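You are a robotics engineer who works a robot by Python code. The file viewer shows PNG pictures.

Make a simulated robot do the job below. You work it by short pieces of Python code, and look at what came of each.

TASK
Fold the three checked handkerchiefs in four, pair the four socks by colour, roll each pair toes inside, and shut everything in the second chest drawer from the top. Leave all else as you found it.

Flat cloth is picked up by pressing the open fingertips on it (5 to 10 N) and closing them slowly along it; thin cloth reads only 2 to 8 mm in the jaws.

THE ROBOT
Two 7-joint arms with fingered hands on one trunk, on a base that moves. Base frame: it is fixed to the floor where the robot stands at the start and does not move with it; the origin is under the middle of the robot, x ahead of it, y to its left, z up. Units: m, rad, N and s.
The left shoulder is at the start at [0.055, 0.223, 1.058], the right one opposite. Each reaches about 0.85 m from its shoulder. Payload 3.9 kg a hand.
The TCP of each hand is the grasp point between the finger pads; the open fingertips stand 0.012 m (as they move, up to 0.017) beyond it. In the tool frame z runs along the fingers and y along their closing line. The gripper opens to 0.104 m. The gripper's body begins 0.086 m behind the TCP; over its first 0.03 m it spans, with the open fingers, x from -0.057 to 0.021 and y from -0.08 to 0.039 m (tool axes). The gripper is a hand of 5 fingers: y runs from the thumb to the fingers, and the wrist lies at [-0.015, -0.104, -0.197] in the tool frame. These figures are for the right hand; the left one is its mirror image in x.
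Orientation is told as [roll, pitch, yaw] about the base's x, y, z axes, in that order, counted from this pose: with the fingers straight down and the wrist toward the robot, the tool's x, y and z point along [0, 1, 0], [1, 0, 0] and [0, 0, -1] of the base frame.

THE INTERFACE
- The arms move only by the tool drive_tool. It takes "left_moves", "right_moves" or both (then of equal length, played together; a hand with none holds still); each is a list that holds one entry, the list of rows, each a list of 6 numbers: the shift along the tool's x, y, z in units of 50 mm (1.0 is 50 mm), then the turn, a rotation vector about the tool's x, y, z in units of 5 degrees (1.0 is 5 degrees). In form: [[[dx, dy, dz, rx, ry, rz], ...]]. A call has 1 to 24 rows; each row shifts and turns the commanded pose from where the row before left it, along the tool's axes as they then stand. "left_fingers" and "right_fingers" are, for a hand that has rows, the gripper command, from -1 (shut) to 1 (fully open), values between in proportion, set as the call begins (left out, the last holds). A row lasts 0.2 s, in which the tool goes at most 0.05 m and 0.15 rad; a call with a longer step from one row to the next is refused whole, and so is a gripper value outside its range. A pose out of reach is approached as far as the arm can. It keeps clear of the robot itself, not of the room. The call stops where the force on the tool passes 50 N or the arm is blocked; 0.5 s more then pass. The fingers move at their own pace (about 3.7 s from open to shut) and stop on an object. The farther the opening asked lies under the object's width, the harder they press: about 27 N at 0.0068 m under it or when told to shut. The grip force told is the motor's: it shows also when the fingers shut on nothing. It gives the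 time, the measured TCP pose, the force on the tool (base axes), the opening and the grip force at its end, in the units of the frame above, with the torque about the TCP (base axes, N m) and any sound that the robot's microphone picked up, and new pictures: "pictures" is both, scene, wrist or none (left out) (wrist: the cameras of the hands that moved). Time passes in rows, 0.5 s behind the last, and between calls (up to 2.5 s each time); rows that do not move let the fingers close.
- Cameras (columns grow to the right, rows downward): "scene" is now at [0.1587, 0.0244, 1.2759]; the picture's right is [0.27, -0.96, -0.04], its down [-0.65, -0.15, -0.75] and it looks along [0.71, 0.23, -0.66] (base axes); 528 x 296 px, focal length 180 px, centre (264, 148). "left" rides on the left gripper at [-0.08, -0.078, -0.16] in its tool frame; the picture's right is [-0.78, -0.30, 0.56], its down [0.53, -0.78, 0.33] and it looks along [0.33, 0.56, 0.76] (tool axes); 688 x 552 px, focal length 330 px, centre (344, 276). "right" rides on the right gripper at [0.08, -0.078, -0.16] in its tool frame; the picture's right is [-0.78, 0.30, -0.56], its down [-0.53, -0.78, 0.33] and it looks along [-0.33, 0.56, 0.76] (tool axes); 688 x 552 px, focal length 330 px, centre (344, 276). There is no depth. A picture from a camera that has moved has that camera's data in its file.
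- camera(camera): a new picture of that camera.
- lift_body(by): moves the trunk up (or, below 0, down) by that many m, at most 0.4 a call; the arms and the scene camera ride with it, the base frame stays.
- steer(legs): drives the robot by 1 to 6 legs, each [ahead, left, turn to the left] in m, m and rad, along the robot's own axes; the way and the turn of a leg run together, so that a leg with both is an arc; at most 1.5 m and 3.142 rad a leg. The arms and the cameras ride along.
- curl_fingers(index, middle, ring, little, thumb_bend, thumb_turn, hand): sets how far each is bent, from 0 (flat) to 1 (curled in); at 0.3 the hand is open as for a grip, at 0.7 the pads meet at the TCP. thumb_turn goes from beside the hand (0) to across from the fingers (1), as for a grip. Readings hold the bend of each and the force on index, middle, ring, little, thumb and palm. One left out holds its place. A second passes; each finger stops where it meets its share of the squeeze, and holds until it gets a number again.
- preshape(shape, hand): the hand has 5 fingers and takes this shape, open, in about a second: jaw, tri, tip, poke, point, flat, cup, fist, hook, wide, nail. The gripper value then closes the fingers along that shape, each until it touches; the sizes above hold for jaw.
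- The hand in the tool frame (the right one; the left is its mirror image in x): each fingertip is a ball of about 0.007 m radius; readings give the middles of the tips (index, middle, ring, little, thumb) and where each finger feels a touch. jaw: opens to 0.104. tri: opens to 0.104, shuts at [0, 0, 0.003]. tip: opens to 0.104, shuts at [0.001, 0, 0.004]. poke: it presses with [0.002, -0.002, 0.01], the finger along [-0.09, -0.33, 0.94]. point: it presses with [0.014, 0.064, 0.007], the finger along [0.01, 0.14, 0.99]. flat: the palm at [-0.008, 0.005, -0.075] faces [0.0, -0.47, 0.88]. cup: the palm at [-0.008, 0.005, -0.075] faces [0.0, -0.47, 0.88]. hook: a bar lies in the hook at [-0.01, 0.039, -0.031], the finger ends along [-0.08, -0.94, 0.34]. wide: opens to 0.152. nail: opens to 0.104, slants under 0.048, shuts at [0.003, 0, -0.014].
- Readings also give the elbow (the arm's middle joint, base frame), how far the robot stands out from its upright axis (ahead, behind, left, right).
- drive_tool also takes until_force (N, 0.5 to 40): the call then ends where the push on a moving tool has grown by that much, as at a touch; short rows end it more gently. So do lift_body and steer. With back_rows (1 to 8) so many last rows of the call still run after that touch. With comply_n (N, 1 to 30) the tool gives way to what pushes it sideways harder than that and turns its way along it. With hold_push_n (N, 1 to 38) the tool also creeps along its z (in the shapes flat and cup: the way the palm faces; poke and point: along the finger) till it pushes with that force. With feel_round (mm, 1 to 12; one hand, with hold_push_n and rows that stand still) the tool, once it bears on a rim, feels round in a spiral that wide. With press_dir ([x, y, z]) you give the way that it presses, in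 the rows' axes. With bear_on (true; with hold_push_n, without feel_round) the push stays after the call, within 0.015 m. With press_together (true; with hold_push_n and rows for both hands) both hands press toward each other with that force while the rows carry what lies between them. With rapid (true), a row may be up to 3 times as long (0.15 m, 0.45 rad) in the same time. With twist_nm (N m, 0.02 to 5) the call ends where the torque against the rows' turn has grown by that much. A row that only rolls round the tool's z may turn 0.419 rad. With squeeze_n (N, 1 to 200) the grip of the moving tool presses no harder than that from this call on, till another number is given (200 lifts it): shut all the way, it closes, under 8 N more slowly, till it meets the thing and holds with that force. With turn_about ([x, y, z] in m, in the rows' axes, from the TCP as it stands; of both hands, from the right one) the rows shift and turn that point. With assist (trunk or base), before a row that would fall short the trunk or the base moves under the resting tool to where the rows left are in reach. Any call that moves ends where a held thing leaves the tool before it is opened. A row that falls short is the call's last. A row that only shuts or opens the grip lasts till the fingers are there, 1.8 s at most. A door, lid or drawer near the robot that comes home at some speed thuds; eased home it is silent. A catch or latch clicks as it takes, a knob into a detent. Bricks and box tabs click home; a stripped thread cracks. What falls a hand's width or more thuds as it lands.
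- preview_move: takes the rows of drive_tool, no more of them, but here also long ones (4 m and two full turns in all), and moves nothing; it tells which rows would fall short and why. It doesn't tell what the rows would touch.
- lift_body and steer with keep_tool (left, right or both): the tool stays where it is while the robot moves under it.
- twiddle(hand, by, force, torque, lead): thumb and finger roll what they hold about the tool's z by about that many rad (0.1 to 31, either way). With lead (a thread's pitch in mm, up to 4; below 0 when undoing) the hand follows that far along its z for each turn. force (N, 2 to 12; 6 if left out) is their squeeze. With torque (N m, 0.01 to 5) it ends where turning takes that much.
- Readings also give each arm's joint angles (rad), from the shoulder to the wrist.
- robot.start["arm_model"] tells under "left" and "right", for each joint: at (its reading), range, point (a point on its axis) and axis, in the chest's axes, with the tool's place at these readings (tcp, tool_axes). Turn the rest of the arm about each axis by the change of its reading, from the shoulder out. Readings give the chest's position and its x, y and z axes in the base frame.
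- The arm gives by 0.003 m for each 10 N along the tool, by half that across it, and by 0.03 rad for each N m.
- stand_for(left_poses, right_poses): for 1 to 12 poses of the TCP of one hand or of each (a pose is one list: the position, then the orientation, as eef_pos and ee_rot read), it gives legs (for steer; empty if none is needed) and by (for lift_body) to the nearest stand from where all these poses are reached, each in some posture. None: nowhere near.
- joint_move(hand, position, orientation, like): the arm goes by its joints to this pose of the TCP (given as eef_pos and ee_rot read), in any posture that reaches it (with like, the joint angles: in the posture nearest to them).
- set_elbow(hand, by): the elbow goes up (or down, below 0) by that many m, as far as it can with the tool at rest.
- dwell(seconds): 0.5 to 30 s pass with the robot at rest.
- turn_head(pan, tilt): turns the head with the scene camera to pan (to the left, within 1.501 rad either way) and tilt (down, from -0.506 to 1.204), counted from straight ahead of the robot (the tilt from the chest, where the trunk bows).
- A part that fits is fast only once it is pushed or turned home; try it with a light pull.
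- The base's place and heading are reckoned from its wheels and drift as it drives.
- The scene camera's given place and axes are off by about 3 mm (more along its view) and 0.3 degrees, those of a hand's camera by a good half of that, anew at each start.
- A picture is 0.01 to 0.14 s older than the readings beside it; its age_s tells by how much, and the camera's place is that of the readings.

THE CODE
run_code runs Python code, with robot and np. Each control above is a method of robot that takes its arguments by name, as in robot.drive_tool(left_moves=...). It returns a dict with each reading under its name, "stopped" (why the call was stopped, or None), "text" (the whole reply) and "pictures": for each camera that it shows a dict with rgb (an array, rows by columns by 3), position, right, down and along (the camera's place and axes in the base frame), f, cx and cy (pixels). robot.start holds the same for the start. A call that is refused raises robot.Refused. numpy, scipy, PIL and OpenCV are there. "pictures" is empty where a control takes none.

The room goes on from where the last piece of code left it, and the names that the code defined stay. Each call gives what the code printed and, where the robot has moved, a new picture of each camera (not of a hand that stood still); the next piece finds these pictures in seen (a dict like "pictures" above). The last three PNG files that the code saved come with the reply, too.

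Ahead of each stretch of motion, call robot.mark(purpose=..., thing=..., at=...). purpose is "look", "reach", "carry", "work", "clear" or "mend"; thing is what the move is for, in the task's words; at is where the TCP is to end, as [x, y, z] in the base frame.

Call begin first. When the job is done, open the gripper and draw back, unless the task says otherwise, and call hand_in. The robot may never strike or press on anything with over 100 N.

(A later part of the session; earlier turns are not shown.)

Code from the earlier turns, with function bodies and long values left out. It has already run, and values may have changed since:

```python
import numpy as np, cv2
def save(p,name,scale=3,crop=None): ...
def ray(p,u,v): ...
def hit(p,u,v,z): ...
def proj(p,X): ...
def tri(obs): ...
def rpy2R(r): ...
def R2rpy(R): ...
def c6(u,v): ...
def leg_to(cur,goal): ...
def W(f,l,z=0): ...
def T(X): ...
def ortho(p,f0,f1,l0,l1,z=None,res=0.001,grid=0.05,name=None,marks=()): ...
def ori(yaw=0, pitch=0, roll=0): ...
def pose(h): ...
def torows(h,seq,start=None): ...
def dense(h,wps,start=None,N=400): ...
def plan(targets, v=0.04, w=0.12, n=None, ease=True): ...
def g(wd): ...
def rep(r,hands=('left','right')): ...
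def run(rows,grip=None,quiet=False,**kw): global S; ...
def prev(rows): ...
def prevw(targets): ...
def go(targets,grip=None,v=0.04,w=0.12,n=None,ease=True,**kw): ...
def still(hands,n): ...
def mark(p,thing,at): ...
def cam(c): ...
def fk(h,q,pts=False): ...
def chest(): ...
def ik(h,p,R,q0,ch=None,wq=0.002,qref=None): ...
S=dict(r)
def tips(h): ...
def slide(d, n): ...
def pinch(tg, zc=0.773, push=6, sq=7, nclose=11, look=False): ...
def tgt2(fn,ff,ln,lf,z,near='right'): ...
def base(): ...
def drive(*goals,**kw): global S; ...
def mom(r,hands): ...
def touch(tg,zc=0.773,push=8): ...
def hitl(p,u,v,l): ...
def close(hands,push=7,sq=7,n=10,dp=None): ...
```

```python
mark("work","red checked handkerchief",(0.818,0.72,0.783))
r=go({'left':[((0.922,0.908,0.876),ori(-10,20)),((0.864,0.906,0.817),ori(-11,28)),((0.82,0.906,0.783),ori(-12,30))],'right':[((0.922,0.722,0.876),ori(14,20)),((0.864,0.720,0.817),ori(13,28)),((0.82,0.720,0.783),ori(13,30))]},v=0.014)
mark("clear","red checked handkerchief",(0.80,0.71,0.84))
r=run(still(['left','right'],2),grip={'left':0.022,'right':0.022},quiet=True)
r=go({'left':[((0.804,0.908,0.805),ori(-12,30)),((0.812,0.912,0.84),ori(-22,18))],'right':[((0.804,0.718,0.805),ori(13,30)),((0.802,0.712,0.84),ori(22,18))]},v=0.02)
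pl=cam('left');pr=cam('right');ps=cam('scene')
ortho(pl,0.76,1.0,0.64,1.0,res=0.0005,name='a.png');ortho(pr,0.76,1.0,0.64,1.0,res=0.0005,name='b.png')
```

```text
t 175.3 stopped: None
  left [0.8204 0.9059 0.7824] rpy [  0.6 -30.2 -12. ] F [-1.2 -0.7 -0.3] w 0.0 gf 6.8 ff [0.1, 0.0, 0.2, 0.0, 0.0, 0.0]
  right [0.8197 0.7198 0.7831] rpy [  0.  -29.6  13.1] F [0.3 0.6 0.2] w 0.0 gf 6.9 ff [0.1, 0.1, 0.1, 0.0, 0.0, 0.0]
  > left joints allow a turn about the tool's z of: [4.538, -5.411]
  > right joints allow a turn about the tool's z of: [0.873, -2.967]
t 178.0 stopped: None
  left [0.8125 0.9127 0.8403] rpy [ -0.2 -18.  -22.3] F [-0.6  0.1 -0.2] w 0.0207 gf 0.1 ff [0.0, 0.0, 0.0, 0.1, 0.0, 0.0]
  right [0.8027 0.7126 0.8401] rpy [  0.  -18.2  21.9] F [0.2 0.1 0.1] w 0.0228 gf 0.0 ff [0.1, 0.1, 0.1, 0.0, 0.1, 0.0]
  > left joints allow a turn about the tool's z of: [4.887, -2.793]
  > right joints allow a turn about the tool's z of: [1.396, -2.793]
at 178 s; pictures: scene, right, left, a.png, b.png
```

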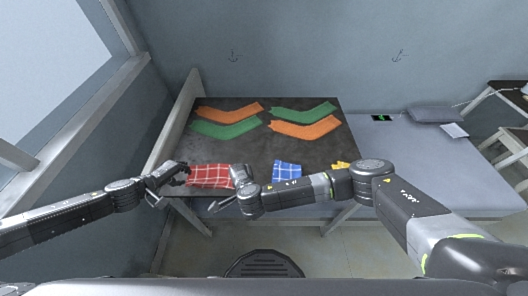

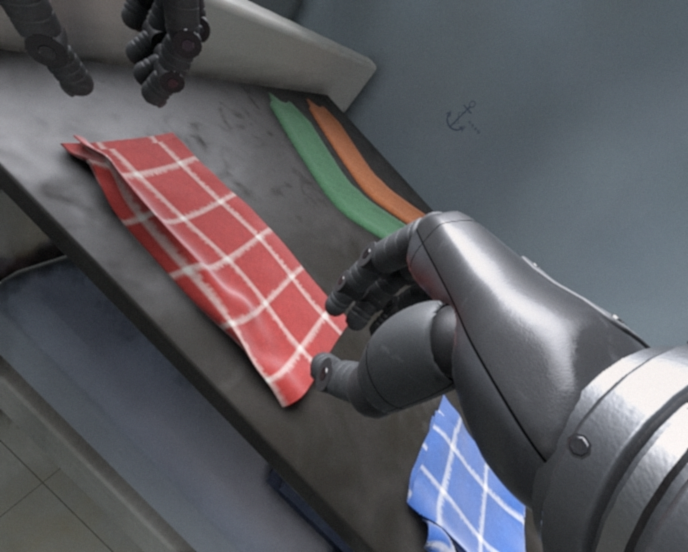

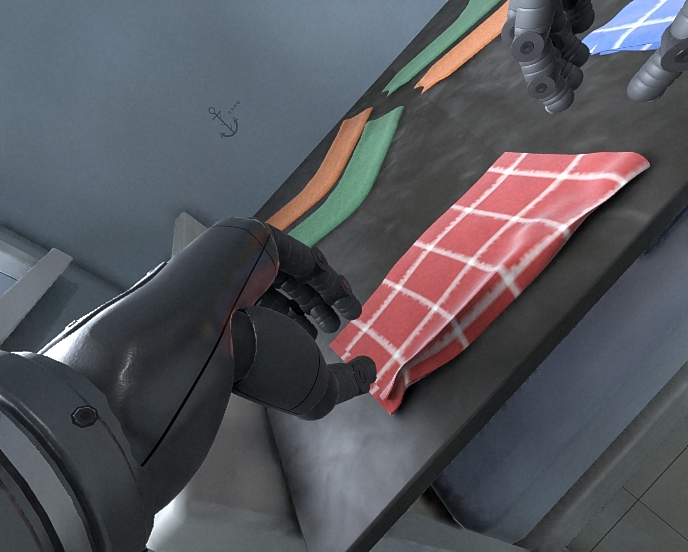

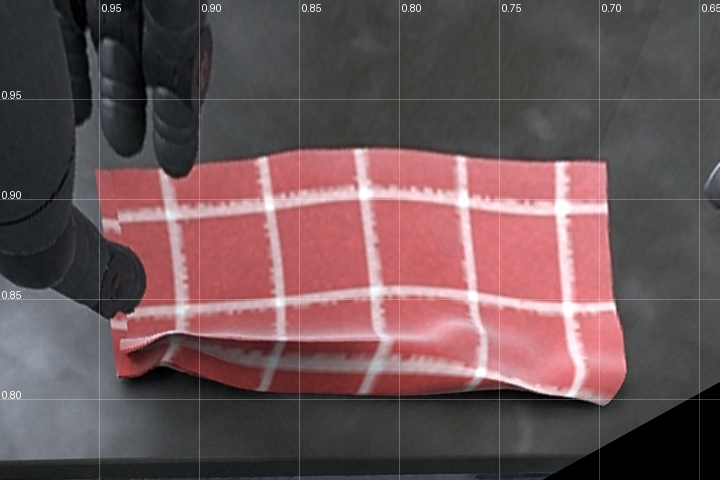

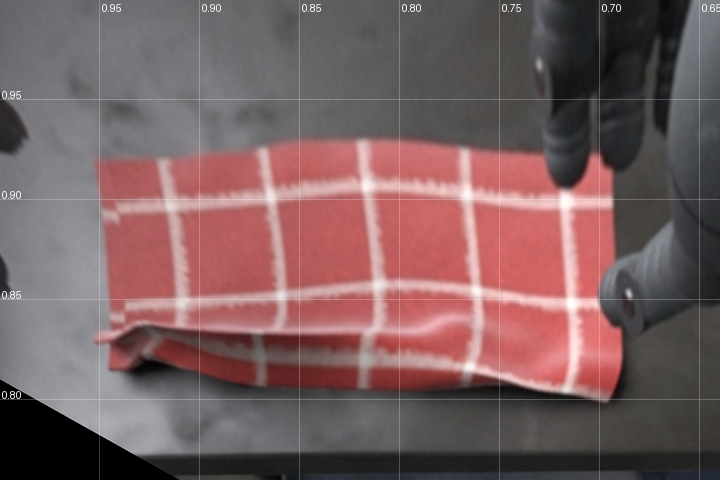

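```python
RR,RL=ori(90,0.8,-7),ori(-90,0.0,-3)
mark("reach","red checked handkerchief",(0.902,0.818,0.774))
tg={'right':((0.824,0.816),RR),'left':((0.902,0.818),RL)}
r=go({'right':[((0.812,0.72,0.835),ori(62,5,-5)),((0.819,0.78,0.81),RR),((0.823,0.816,0.785),RR)],'left':[((0.875,0.92,0.838),ori(-65,5,-3)),((0.905,0.863,0.81),RL),((0.903,0.818,0.785),RL)]},grip={'left':0.048,'right':0.048},v=0.03,w=0.14);mom(r,tg)
r=touch(tg,zc=0.774)
```

```text
t 183.2 stopped: None
  right [0.8223 0.8158 0.7852] rpy [-6.8 -0.9 89.9] F [0.2 0.2 0. ] w 0.0473 gf 0.0 ff [0.0, 0.0, 0.0, 0.1, 0.1, 0.1]
  left [0.9033 0.8187 0.7844] rpy [ -3.    0.2 -89.7] F [0.8 0.5 0.3] w 0.0451 gf 0.0 ff [0.0, 0.0, 0.1, 0.0, 0.0, 0.0]
  > left joints allow a turn about the tool's z of: [0.524, -0.873]
  > right joints allow a turn about the tool's z of: [1.222, -0.349]
  right Fz 0.0 M tool [ 0.05  0.01 -0.04] tip z [0.7806 0.7834 0.7892 0.8027 0.7819]
  left Fz 0.3 M tool [-0.03 -0.11  0.03] tip z [0.7807 0.7796 0.7827 0.7945 0.7812]
t 184.5 stopped: None
  right [0.8242 0.8186 0.7727] rpy [-7.3 -0.7 89.9] F [-1.5 -0.9 11.8] w 0.0486 gf 0.0 ff [0.4, 0.0, 0.0, 0.0, 2.3, 0.1]
  left [0.9023 0.8172 0.7725] rpy [ -2.7  -0.4 -90.2] F [1.1 0.8 8.4] w 0.0476 gf 0.2 ff [0.0, 0.1, 0.0, 0.0, 0.1, 0.1]
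  > left_mean force: [0.58, -0.77, 9.16]
  > right_mean force: [-0.87, 1.46, 10.76]
  > right_touch: [[0.0097, 0.032, 0.0119], -, -, -, [0.0034, -0.037, 0.0117]]
  > left joints allow a turn about the tool's z of: [0.349, -1.745]
  > right joints allow a turn about the tool's z of: [0.0, -0.349]
  right Fz 11.8 M tool [ 0.47  0.03 -0.02] tip z [0.7678 0.7709 0.7768 0.7904 0.769 ]
  left Fz 8.4 M tool [ 0.07 -0.05 -0.  ] tip z [0.7691 0.768  0.7713 0.7832 0.7687]
at 185 s; pictures: scene, right, left
```

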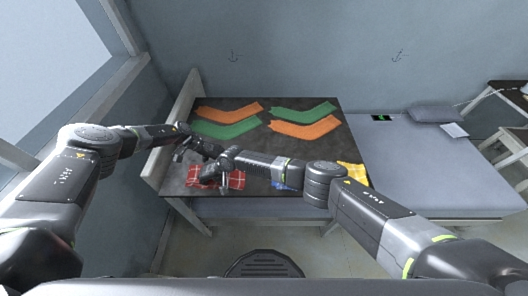

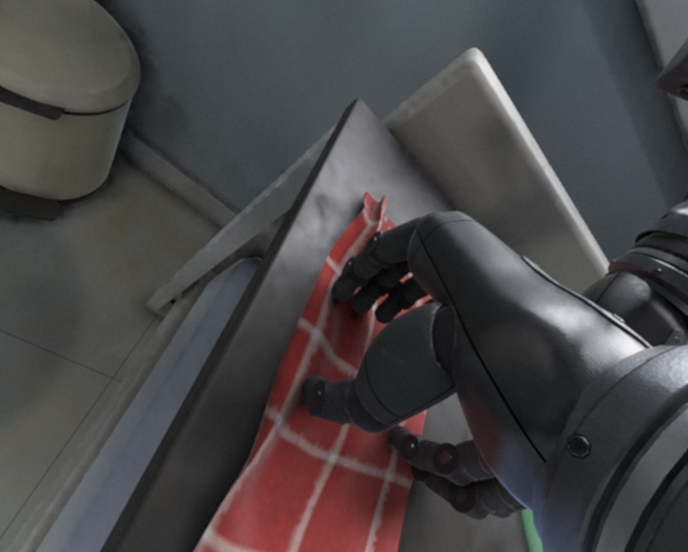

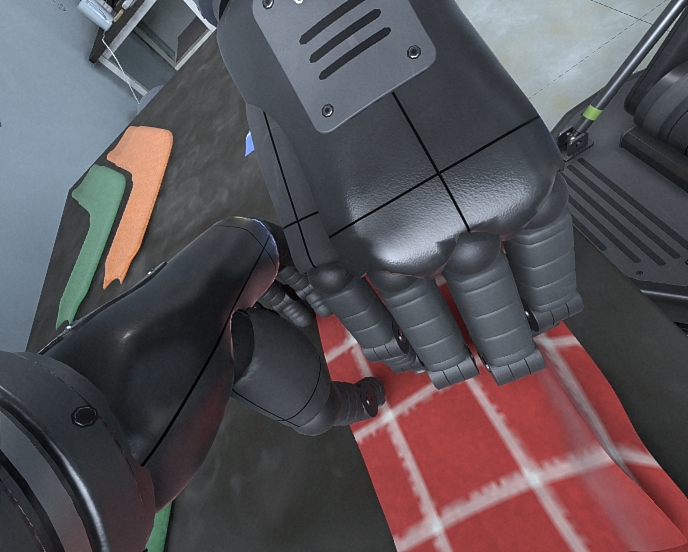

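```python
mark("work","red checked handkerchief",(0.90,0.826,0.90))
r=close(['left','right'],dp={'right':-0.6})
save(cam('right'),'a.png',3,(180,180,480,552))
```

```text
t 187.1 stopped: None
  left [0.9022 0.817  0.7725] rpy [ -2.9  -0.4 -90.2] F [-0.4  1.4  5.3] w 0.0003 gf 7.3 ff [0.0, 0.0, 0.0, 0.1, 0.0, 0.0]
  right [0.8248 0.8191 0.7741] rpy [-7.5 -0.7 90. ] F [0.9 0.7 8.8] w 0.0 gf 6.8 ff [0.2, 0.1, 0.0, 0.0, 0.1, 0.1]
  > left_mean force: [0.31, -0.24, 7.37]
  > right_mean force: [1.43, -0.66, 7.29]
  > right_touch: [[0.0115, 0.0076, 0.0123], -, -, -, -]
  > left joints allow a turn about the tool's z of: [0.349, -1.745]
  > right joints allow a turn about the tool's z of: [1.047, -0.349]
left [[-0.0057, 0.0024, 0.0045], [0.0104, 0.0017, 0.0032], [0.0009, -0.0138, 0.0035]]
right [[0.0063, 0.0062, 0.0057], [-0.011, 0.0039, 0.0048], [0.0005, -0.0089, 0.0037]]
at 187 s; pictures: scene, right, left, a.png
```

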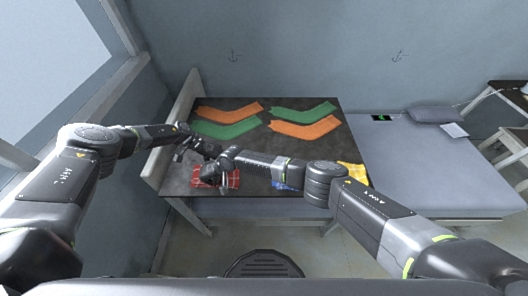

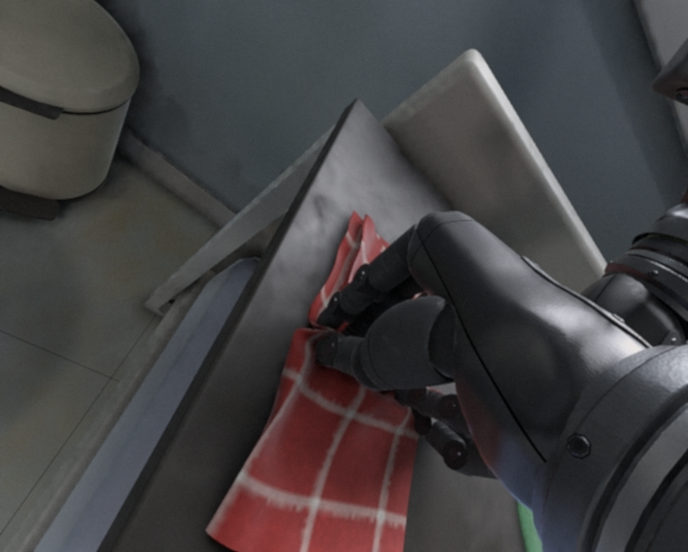

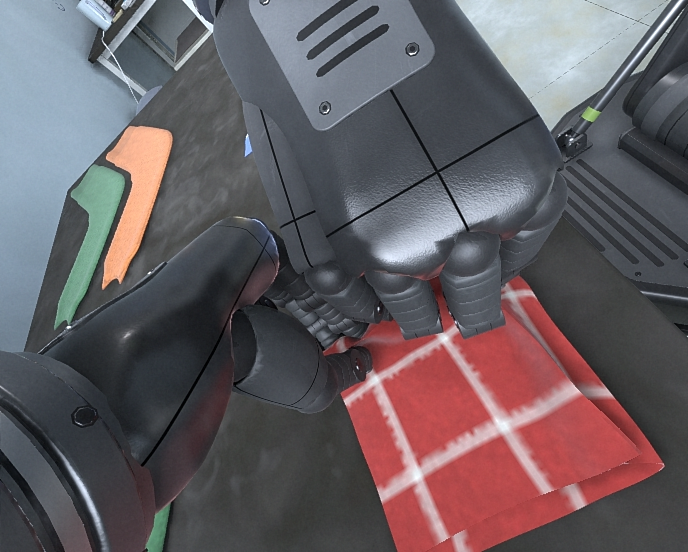

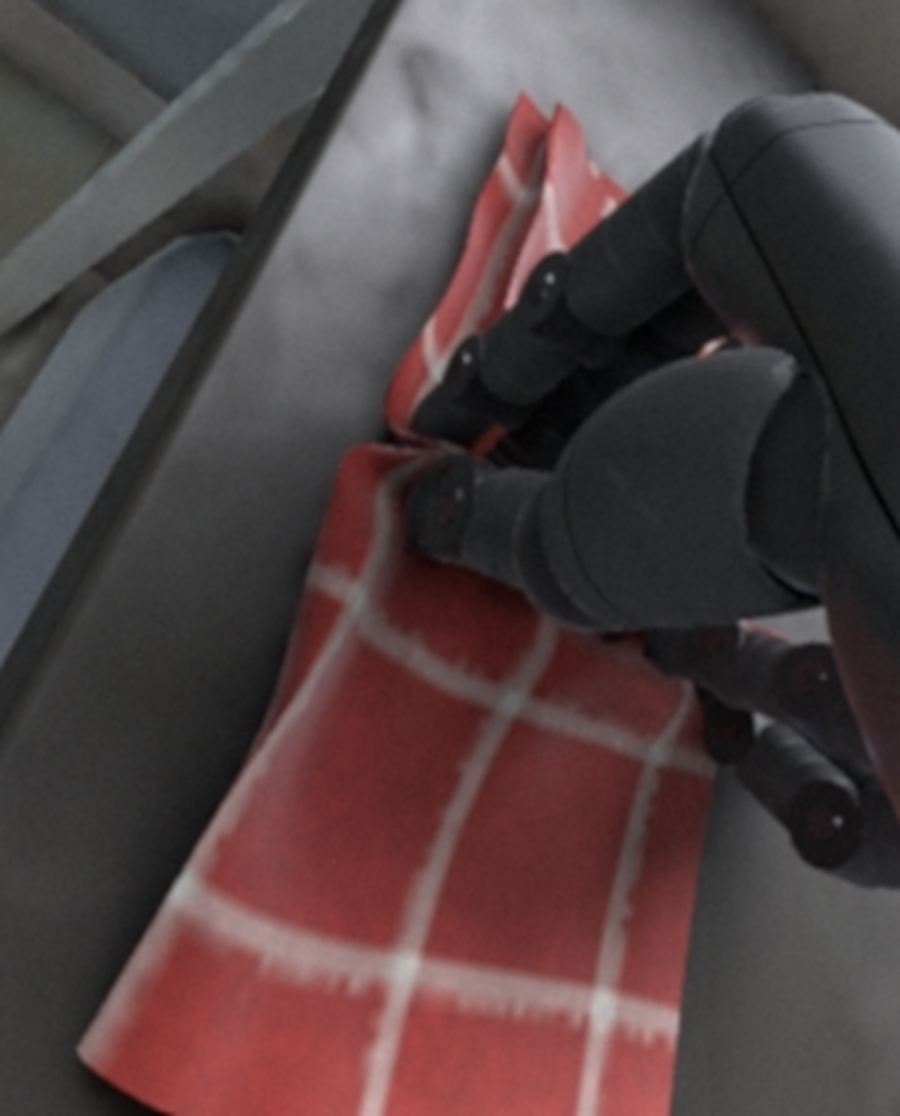

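```python
r=go({'right':[((0.824,0.819,0.82),RR)],'left':[((0.901,0.818,0.82),RL)]},v=0.014)
save(cam('right'),'a.png',2,(180,180,480,552));save(cam('left'),'b.png',2,(250,200,688,552))
if min(r['left_gripper_force'],r['right_gripper_force'])>5:
    r=go({'right':[((0.826,0.828,0.903),RR)],'left':[((0.902,0.828,0.903),RL)]},v=0.02)
```

```text
t 188.6 stopped: None
  right [0.8248 0.8175 0.8159] rpy [-6.8 -0.3 90. ] F [1.3 0.6 0.1] w 0.0 gf 7.6 ff [0.1, 0.0, 0.0, 0.0, 0.0, 0.0]
  left [0.9005 0.8189 0.8174] rpy [ -3.2   0.1 -90.2] F [-0.2 -0.1  0. ] w 0.0 gf 6.8 ff [0.0, 0.0, 0.1, 0.0, 0.0, 0.0]
  > left joints allow a turn about the tool's z of: [0.698, -0.698]
  > right joints allow a turn about the tool's z of: [1.222, -0.524]
t 190.2 stopped: None
  right [0.8262 0.8274 0.9028] rpy [-6.8 -0.7 90. ] F [0.6 0.3 0.1] w 0.0 gf 7.2 ff [0.1, 0.1, 0.1, 0.1, 0.0, 0.0]
  left [0.9014 0.8275 0.9031] rpy [ -3.1   0.  -89.7] F [ 0.1 -0.2 -0.3] w 0.0 gf 6.7 ff [0.1, 0.1, 0.0, 0.1, 0.0, 0.1]
  > left joints allow a turn about the tool's z of: [2.967, -0.698]
  > right joints allow a turn about the tool's z of: [1.396, -0.698]
at 190 s; pictures: scene, right, left, a.png, b.png
```

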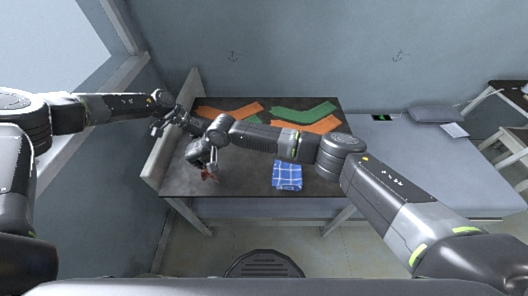

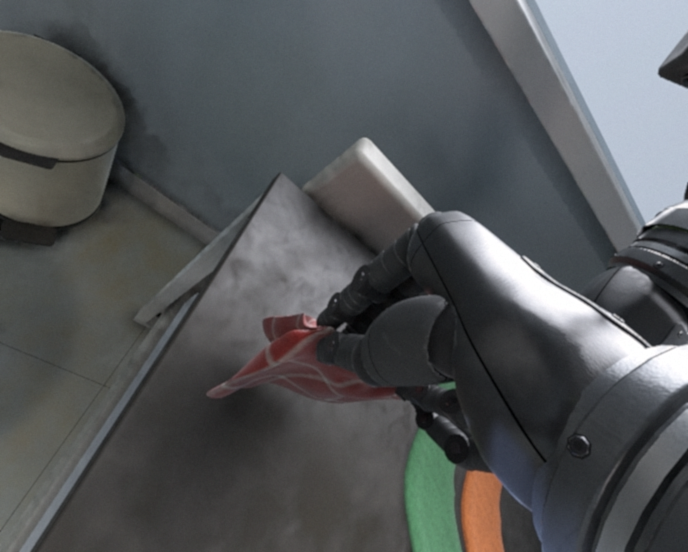

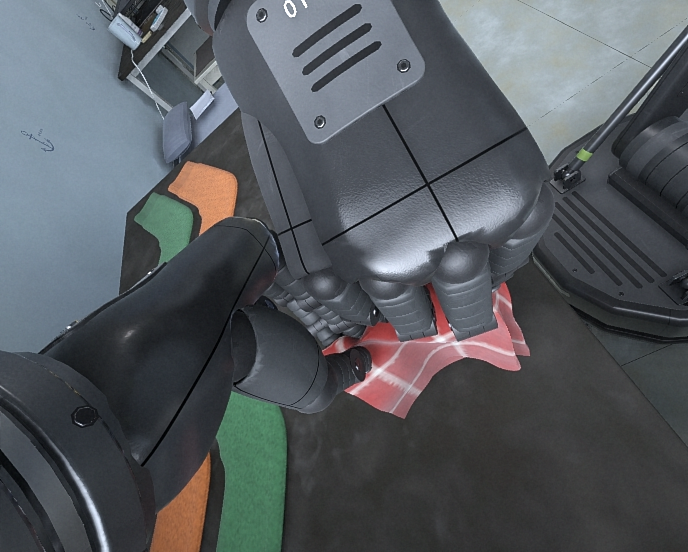

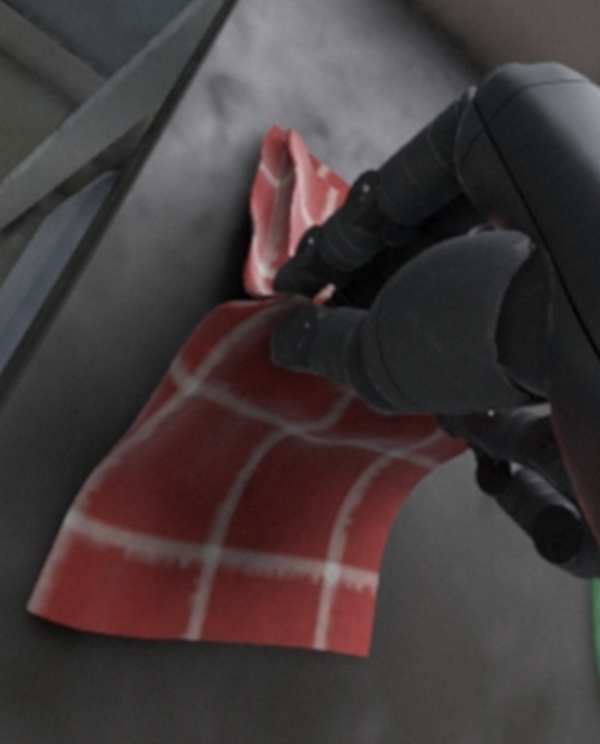

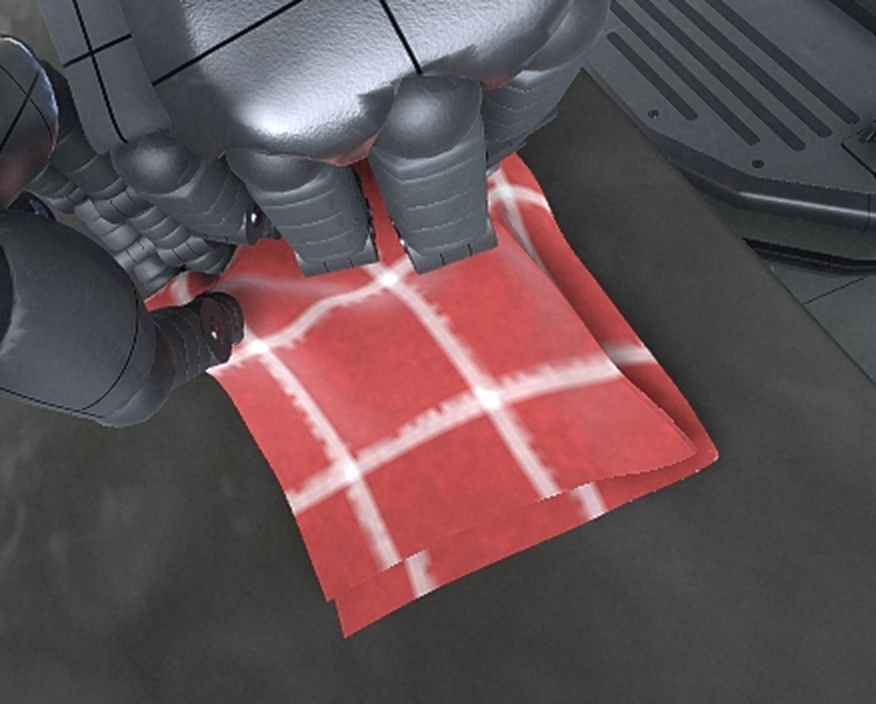

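```python
mark("work","red checked handkerchief",(0.90,0.70,0.782))
t={'right':[((0.826,0.803,0.873),RR),((0.826,0.75,0.817),ori(90,8,-7)),((0.826,0.70,0.782),ori(90,12,-7))],'left':[((0.901,0.803,0.873),RL),((0.901,0.75,0.817),ori(-90,-5,-3)),((0.901,0.70,0.782),ori(-90,-8,-3))]}
o=prevw(t)
if 'every row' in o['text']:
    r=go(t,v=0.014)
    mark("clear","red checked handkerchief",(0.95,0.42,0.92))
    r=run(still(['left','right'],2),grip={'left':0.022,'right':0.022},quiet=True)
    r=go({'right':[((0.824,0.694,0.82),ori(90,10,-7)),((0.85,0.57,0.87),ori(65,3,-4)),((0.94,0.40,0.92),ori(5))],'left':[((0.903,0.696,0.82),ori(-90,-5,-3)),((0.915,0.73,0.87),ori(-65,0,-2)),((0.94,0.82,0.92),ori(-5))]},v=0.035,w=0.14)
    pl=cam('left');pr=cam('right');ps=cam('scene')
    ortho(pl,0.74,1.46,0.12,1.08,name='a.png');ortho(pr,0.74,1.46,0.12,1.08,name='b.png');ortho(ps,0.74,1.46,0.12,1.08,name='c.png')
```

```text
3 rows: every row is in reach
left fingertips at the last pose, as now bent (base frame): [[0.502, -1.018, 0.778], [0.499, -1.035, 0.778], [0.497, -1.052, 0.779], [0.49, -1.067, 0.791], [0.516, -1.027, 0.781]]
right fingertips at the last pose, as now bent (base frame): [[0.526, -0.946, 0.777], [0.521, -0.964, 0.779], [0.512, -0.977, 0.785], [0.507, -0.99, 0.799], [0.511, -0.949, 0.776]]
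t 193.9 stopped: None
  right [0.8259 0.6996 0.7814] rpy [ -7.  -12.2  89.9] F [0.7 0.4 0.7] w 0.0 gf 6.7 ff [0.0, 0.0, 0.0, 0.1, 0.1, 0.0]
  left [0.9011 0.7    0.7817] rpy [ -2.6   8.  -90.1] F [-0.   0.1  0.4] w 0.0 gf 6.8 ff [0.0, 0.0, 0.0, 0.1, 0.1, 0.1]
  > left joints allow a turn about the tool's z of: [0.524, -0.524]
  > right joints allow a turn about the tool's z of: [1.571, -1.745]
t 200.9 stopped: None
  right [0.935  0.4061 0.9195] rpy [ 0.  -0.2  7.8] F [-0.1  0.4  0.1] w 0.0236 gf 0.0 ff [0.0, 0.0, 0.0, 0.0, 0.1, 0.1]
  left [0.9369 0.8067 0.9161] rpy [ -0.8   0.3 -14.2] F [0.4 0.1 0.1] w 0.024 gf 0.0 ff [0.1, 0.0, 0.0, 0.0, 0.0, 0.0]
  > left hand out of reach, approached as far as the arm can: row 13 (row 13: joint 5, 7 at its end (1 is at the shoulder); short by 0.009 m and 0.122 rad)
  > left joints allow a turn about the tool's z of: [2.269, 0.0]
  > right joints allow a turn about the tool's z of: [2.618, -2.793]
at 201 s; pictures: scene, right, left, a.png, b.png, c.png
```

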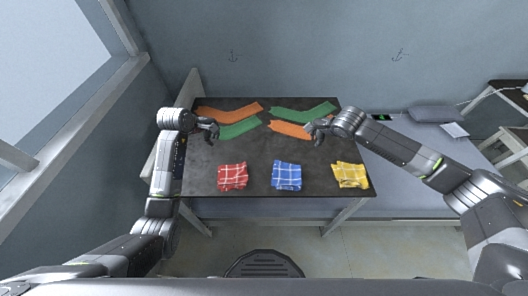

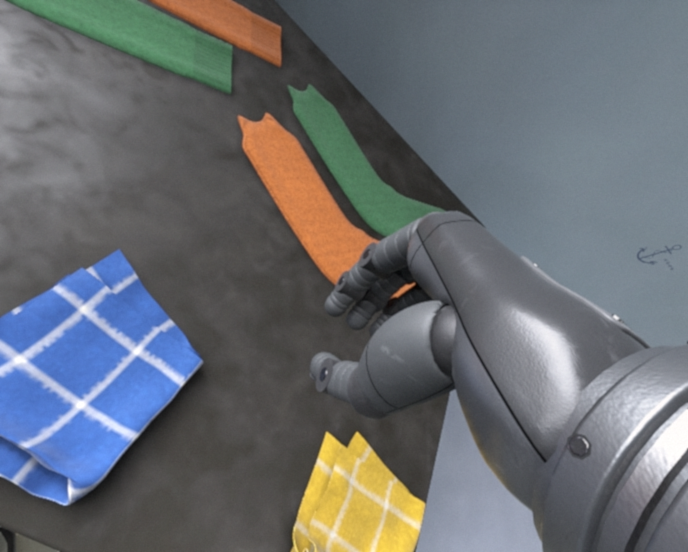

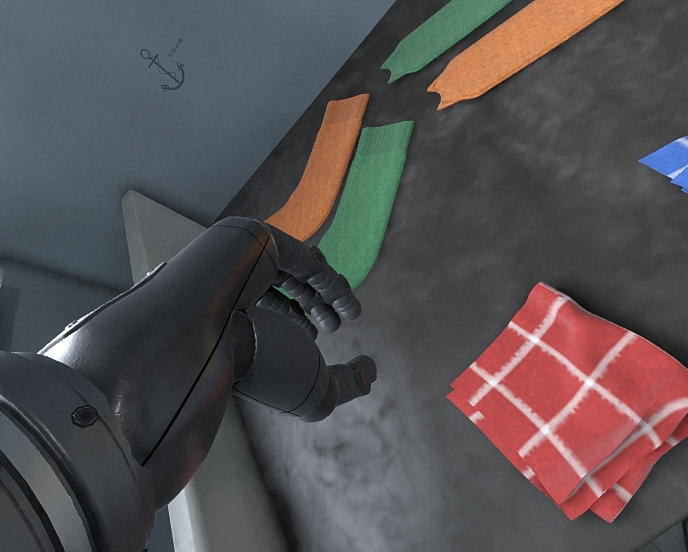

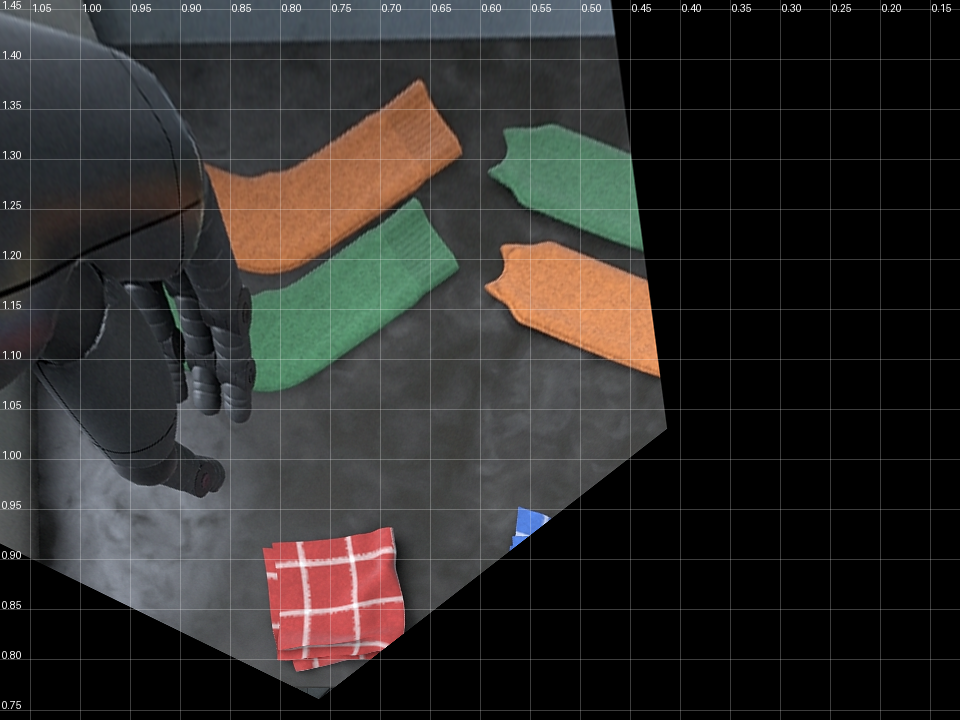

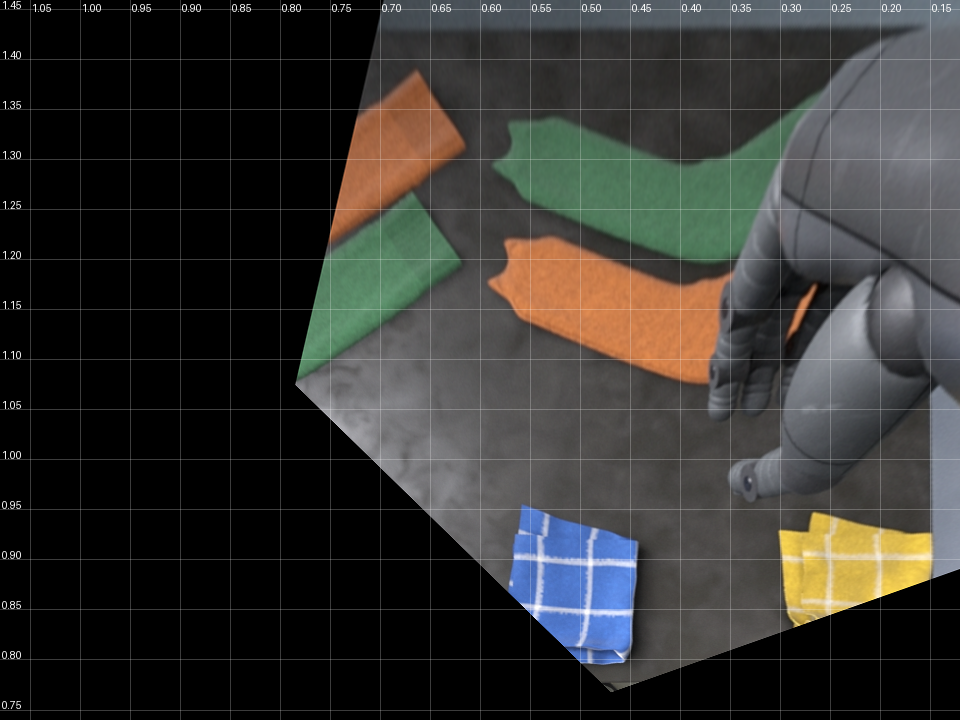

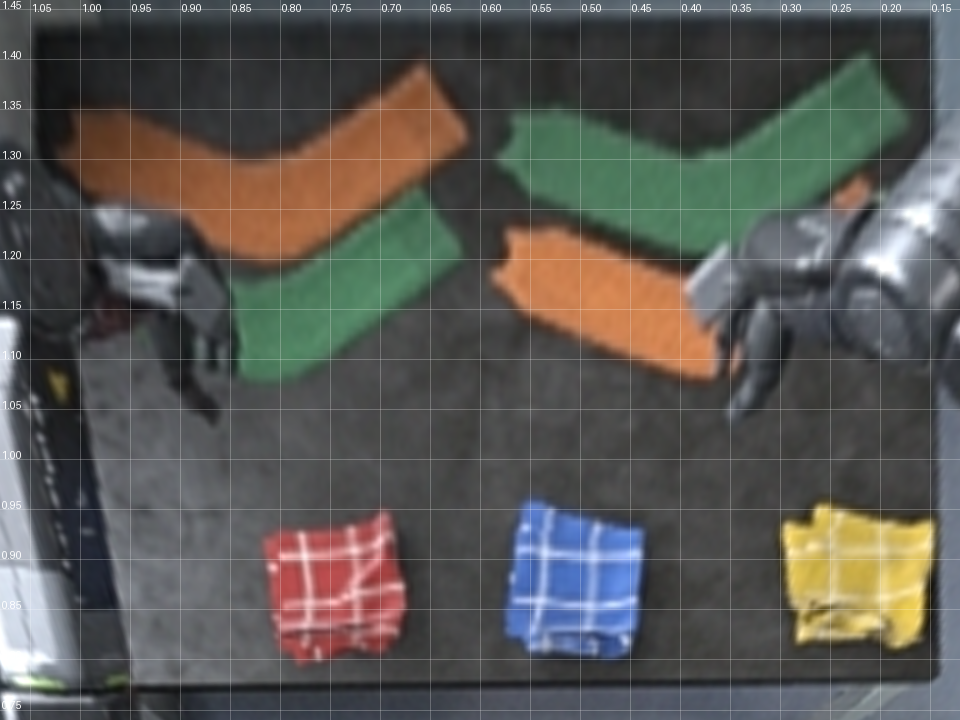

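```python
print(S['left_joint angles'],S['right_joint angles'],S['chest position'],T(S['chest position']))
def P6(p,R): return [float(x) for x in [*W(*p),*R2rpy(R)]]
for name,lp,rp in [('OA',[((1.30,0.975,0.775),ori(0))],[((1.335,0.66,0.775),ori(0))]),('GB',[((1.29,0.545,0.775),ori(0))],[((1.335,0.22,0.775),ori(0))]),('GA',[((1.18,0.975,0.775),ori(0))],[((1.215,0.66,0.775),ori(0))])]:
    o=robot.stand_for(left_poses=[P6(*x) for x in lp],right_poses=[P6(*x) for x in rp]);print(name,o['legs'],o['by'])
save(ps,'a.png',6,(170,180,370,280))
print('legs',T(hit(ps,633/3,710/3,0)),T(hit(ps,968/3,710/3,0)))
for v in (655,668,678):
    print(v,[T(hit(ps,800/3,v/3,z))[0].round(3) for z in (0,0.1,0.2,0.3,0.4)])
```

```text
[0.44, 0.136, -0.066, 1.698, -2.855, 1.491, 3.011] [0.897, 0.787, -1.094, 1.758, 0.658, -1.14, 0.81] [0.5111, -0.4948, 1.2573] [0.3809 0.6008 1.2573]
OA None None
GB None None
GA [[0.075, 0.075, 0.0]] -0.3
legs [0.7842 0.9997 0.    ] [0.7917 0.1687 0.    ]
655 [np.float64(0.921), np.float64(0.89), np.float64(0.86), np.float64(0.83), np.float64(0.799)]
668 [np.float64(0.888), np.float64(0.86), np.float64(0.832), np.float64(0.804), np.float64(0.776)]
678 [np.float64(0.863), np.float64(0.837), np.float64(0.81), np.float64(0.784), np.float64(0.758)]
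at 201 s; pictures: scene, a.png
```

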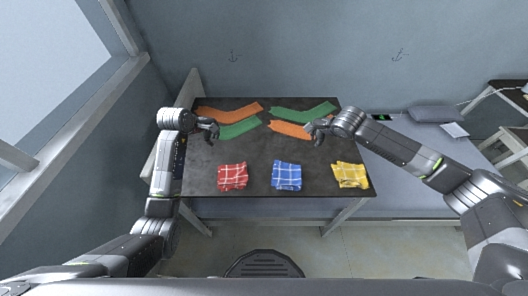

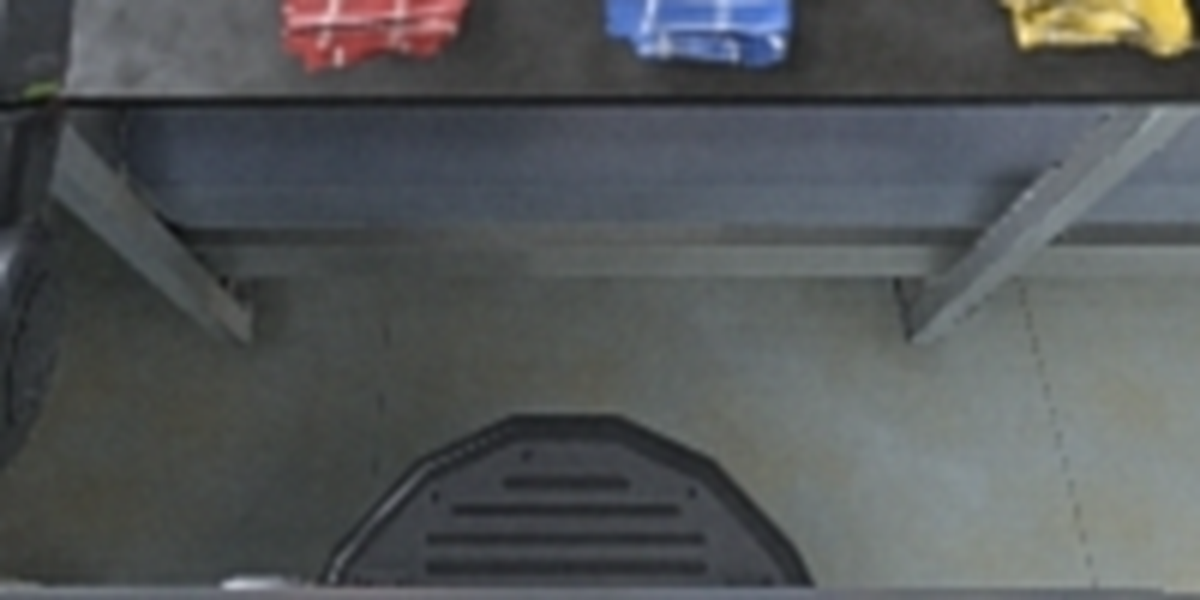

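```python
pL=(1.04,0.87,0.95)
q1,e1,e2=ik('left',W(*pL),ori(0),[0.9,0.45,-0.8,1.3,0.5,-1.1,0.4]);print(q1,e1,e2)
q0=np.array(S['left_joint angles']);c,C=chest()
for s_ in np.linspace(0,1,11):
    p,R,P=fk('left',q0+(q1-q0)*s_,True);print(T(C@p+c),T(C@(p+R@[-0.08,-0.078,-0.16])+c),T(C@P[3]+c))
```

```text
[ 0.9167  0.5365 -0.7088  1.256   0.6355 -1.1898  0.4051] 1.8933898603758666e-06 2.295995650618634e-05
[0.9356 0.8058 0.917 ] [0.8414 0.7495 1.0784] [0.5727 0.8685 0.9722]
[0.9757 0.7398 0.965 ] [0.8291 0.7436 1.0937] [0.5851 0.8804 0.9814]
[1.0005 0.6902 1.0294] [0.8282 0.7418 1.105 ] [0.5967 0.8921 0.9916]
[1.0199 0.6695 1.0989] [0.8383 0.7385 1.1171] [0.6074 0.9038 1.0025]
[1.0437 0.6811 1.1576] [0.8577 0.7347 1.1331] [0.6172 0.9153 1.0141]
[1.0756 0.7186 1.1894] [0.885  0.7346 1.1505] [0.626  0.9268 1.0263]
[1.11   0.769  1.1839] [0.918  0.7412 1.1624] [0.6337 0.9382 1.0391]
[1.1342 0.8174 1.1412] [0.9508 0.7536 1.1617] [0.6404 0.9494 1.0524]
[1.134  0.8523 1.0739] [0.974  0.7677 1.1468] [0.6459 0.9605 1.0661]
[1.1018 0.8691 1.0027] [0.9787 0.7798 1.125 ] [0.6503 0.9715 1.08  ]
[1.04 0.87 0.95] [0.962 0.79  1.11 ] [0.6536 0.9823 1.0941]
at 201 s; pictures: none, as the robot has not moved
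```

```python
mark("reach","green socks",(1.13,0.88,0.95))
q1=ik('left',W(*pL),ori(0),[1.05,0.55,-1.2,1.3,0.7,-1.0,0.7])[0];print(q1)
r=robot.joint_move(hand='left',position=[float(x) for x in W(*pL)],orientation=[float(x) for x in R2rpy(ori(0))],like=[float(x) for x in q1]);S=dict(r)
def arms(): 
    for h in ('left','right'): print(' ',h,'elbow',T(S[h+'_elbow']),'q',S[h+'_joint angles'])
    print('  chest',T(S['chest position']),'pitch',round(-S['chest axes'][0][2],3),'travel',S['trunk travel left (down, up)'],S['stands out'])
r=go({'right':[((1.04,0.56,0.95),ori(15))]},v=0.035)
drive((0.50,0.615,0));arms()
```

```text
[ 1.1178  0.6636 -1.1302  1.2561  0.8487 -1.0369  0.5903]
t 208.3 stopped: None
  right [1.0398 0.5616 0.95  ] rpy [-0.2 -0.  15. ] F [0.1 0.4 0.2] w 0.0236 gf 0.1 ff [0.1, 0.0, 0.1, 0.0, 0.1, 0.1]
  > right joints allow a turn about the tool's z of: [1.396, -1.047]
base [ 0.4942  0.619  -0.1719] None [0.69, 0.32, 0.49, 0.37]
  left elbow [0.7514 1.0267 1.141 ] q [1.089, 0.66, -1.075, 1.272, 0.82, -1.065, 0.576]
  right elbow [0.8032 0.3277 1.13  ] q [1.136, 0.26, -1.14, 1.169, 0.707, -1.119, 0.604]
  chest [0.471  0.6183 1.2574] pitch 0.004 travel [-0.372, 0.02] [0.69, 0.32, 0.49, 0.37]
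at 210 s; pictures: scene, right, left
```

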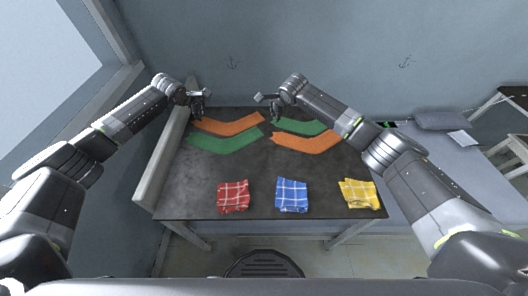

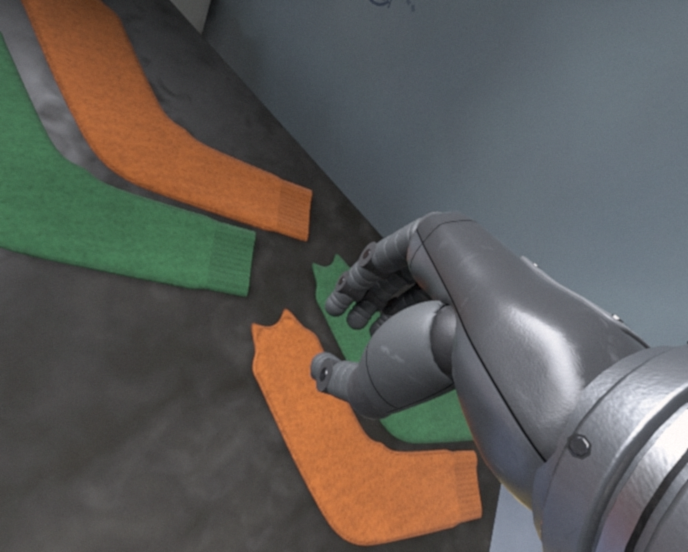

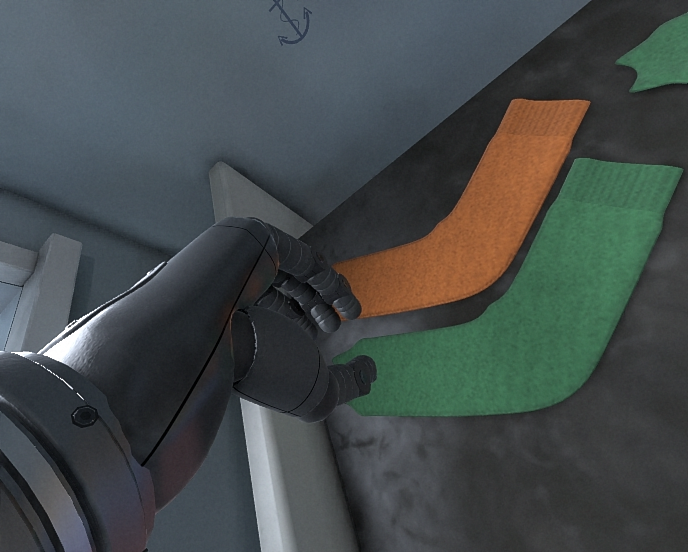

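```python
psS,plS,prS=seen['scene'],seen['left'],seen['right']
ZS=0.763
ortho(plS,1.0,1.46,0.12,1.08,z=ZS,res=0.0008,name='a.png');ortho(prS,1.0,1.46,0.12,1.08,z=ZS,res=0.0008,name='b.png');ortho(psS,1.0,1.46,0.12,1.08,z=ZS,res=0.0008,name='c.png')
for n,(a,b) in {'GAcuffN':((683,168),(248,296)),'GAcuffF':((576,158),(254,232)),'OAcuffN':((590,100),(308,240)),'OAcuffF':((512,99),(311,189)),'GBtoe':((630,92),(314,263))}.items():
    X,e=tri([(plS,*a),(prS,*b)]);print(n,T(X),e)
r=robot.lift_body(by=-0.18,keep_tool='both');S=dict(r);rep(r);arms()
```

```text
GAcuffN [1.1966 0.6175 0.7566] [array([-0.8, -1.3]), array([-1. ,  0.7])]
GAcuffF [1.2592 0.6666 0.7638] [array([-0.2, -0.3]), array([-0.3,  0.2])]
OAcuffN [1.3143 0.6143 0.7584] [array([-0.6, -1.3]), array([-0.9,  0.7])]
OAcuffF [1.3767 0.6622 0.766 ] [array([-0.5, -1. ]), array([-0.7,  0.5])]
GBtoe [1.2965 0.5871 0.7551] [array([-0.9, -1.8]), array([-1.2,  0.9])]
t 213.5 stopped: None
  left [1.1316 0.8817 0.9511] rpy [ 0.   0.  -0.5] F [ 0.5 -0.2  0.2] w 0.024 gf 0.1 ff [0.1, 0.0, 0.0, 0.0, 0.0, 0.0]
  right [1.1281 0.5713 0.9514] rpy [-0.2  0.  14.5] F [0.  0.3 0.2] w 0.0236 gf 0.1 ff [0.0, 0.1, 0.1, 0.0, 0.0, 0.1]
  left elbow [0.7968 1.0494 1.022 ] q [1.477, 0.742, -0.934, 1.513, 0.969, -1.492, 0.581]
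  right elbow [0.8624 0.3134 1.018 ] q [1.518, 0.3, -0.991, 1.419, 0.855, -1.538, 0.642]
  chest [0.512  0.6182 1.0746] pitch 0.145 travel [-0.192, 0.2] [0.69, 0.42, 0.51, 0.38]
at 214 s; pictures: scene, a.png, b.png, c.png
```

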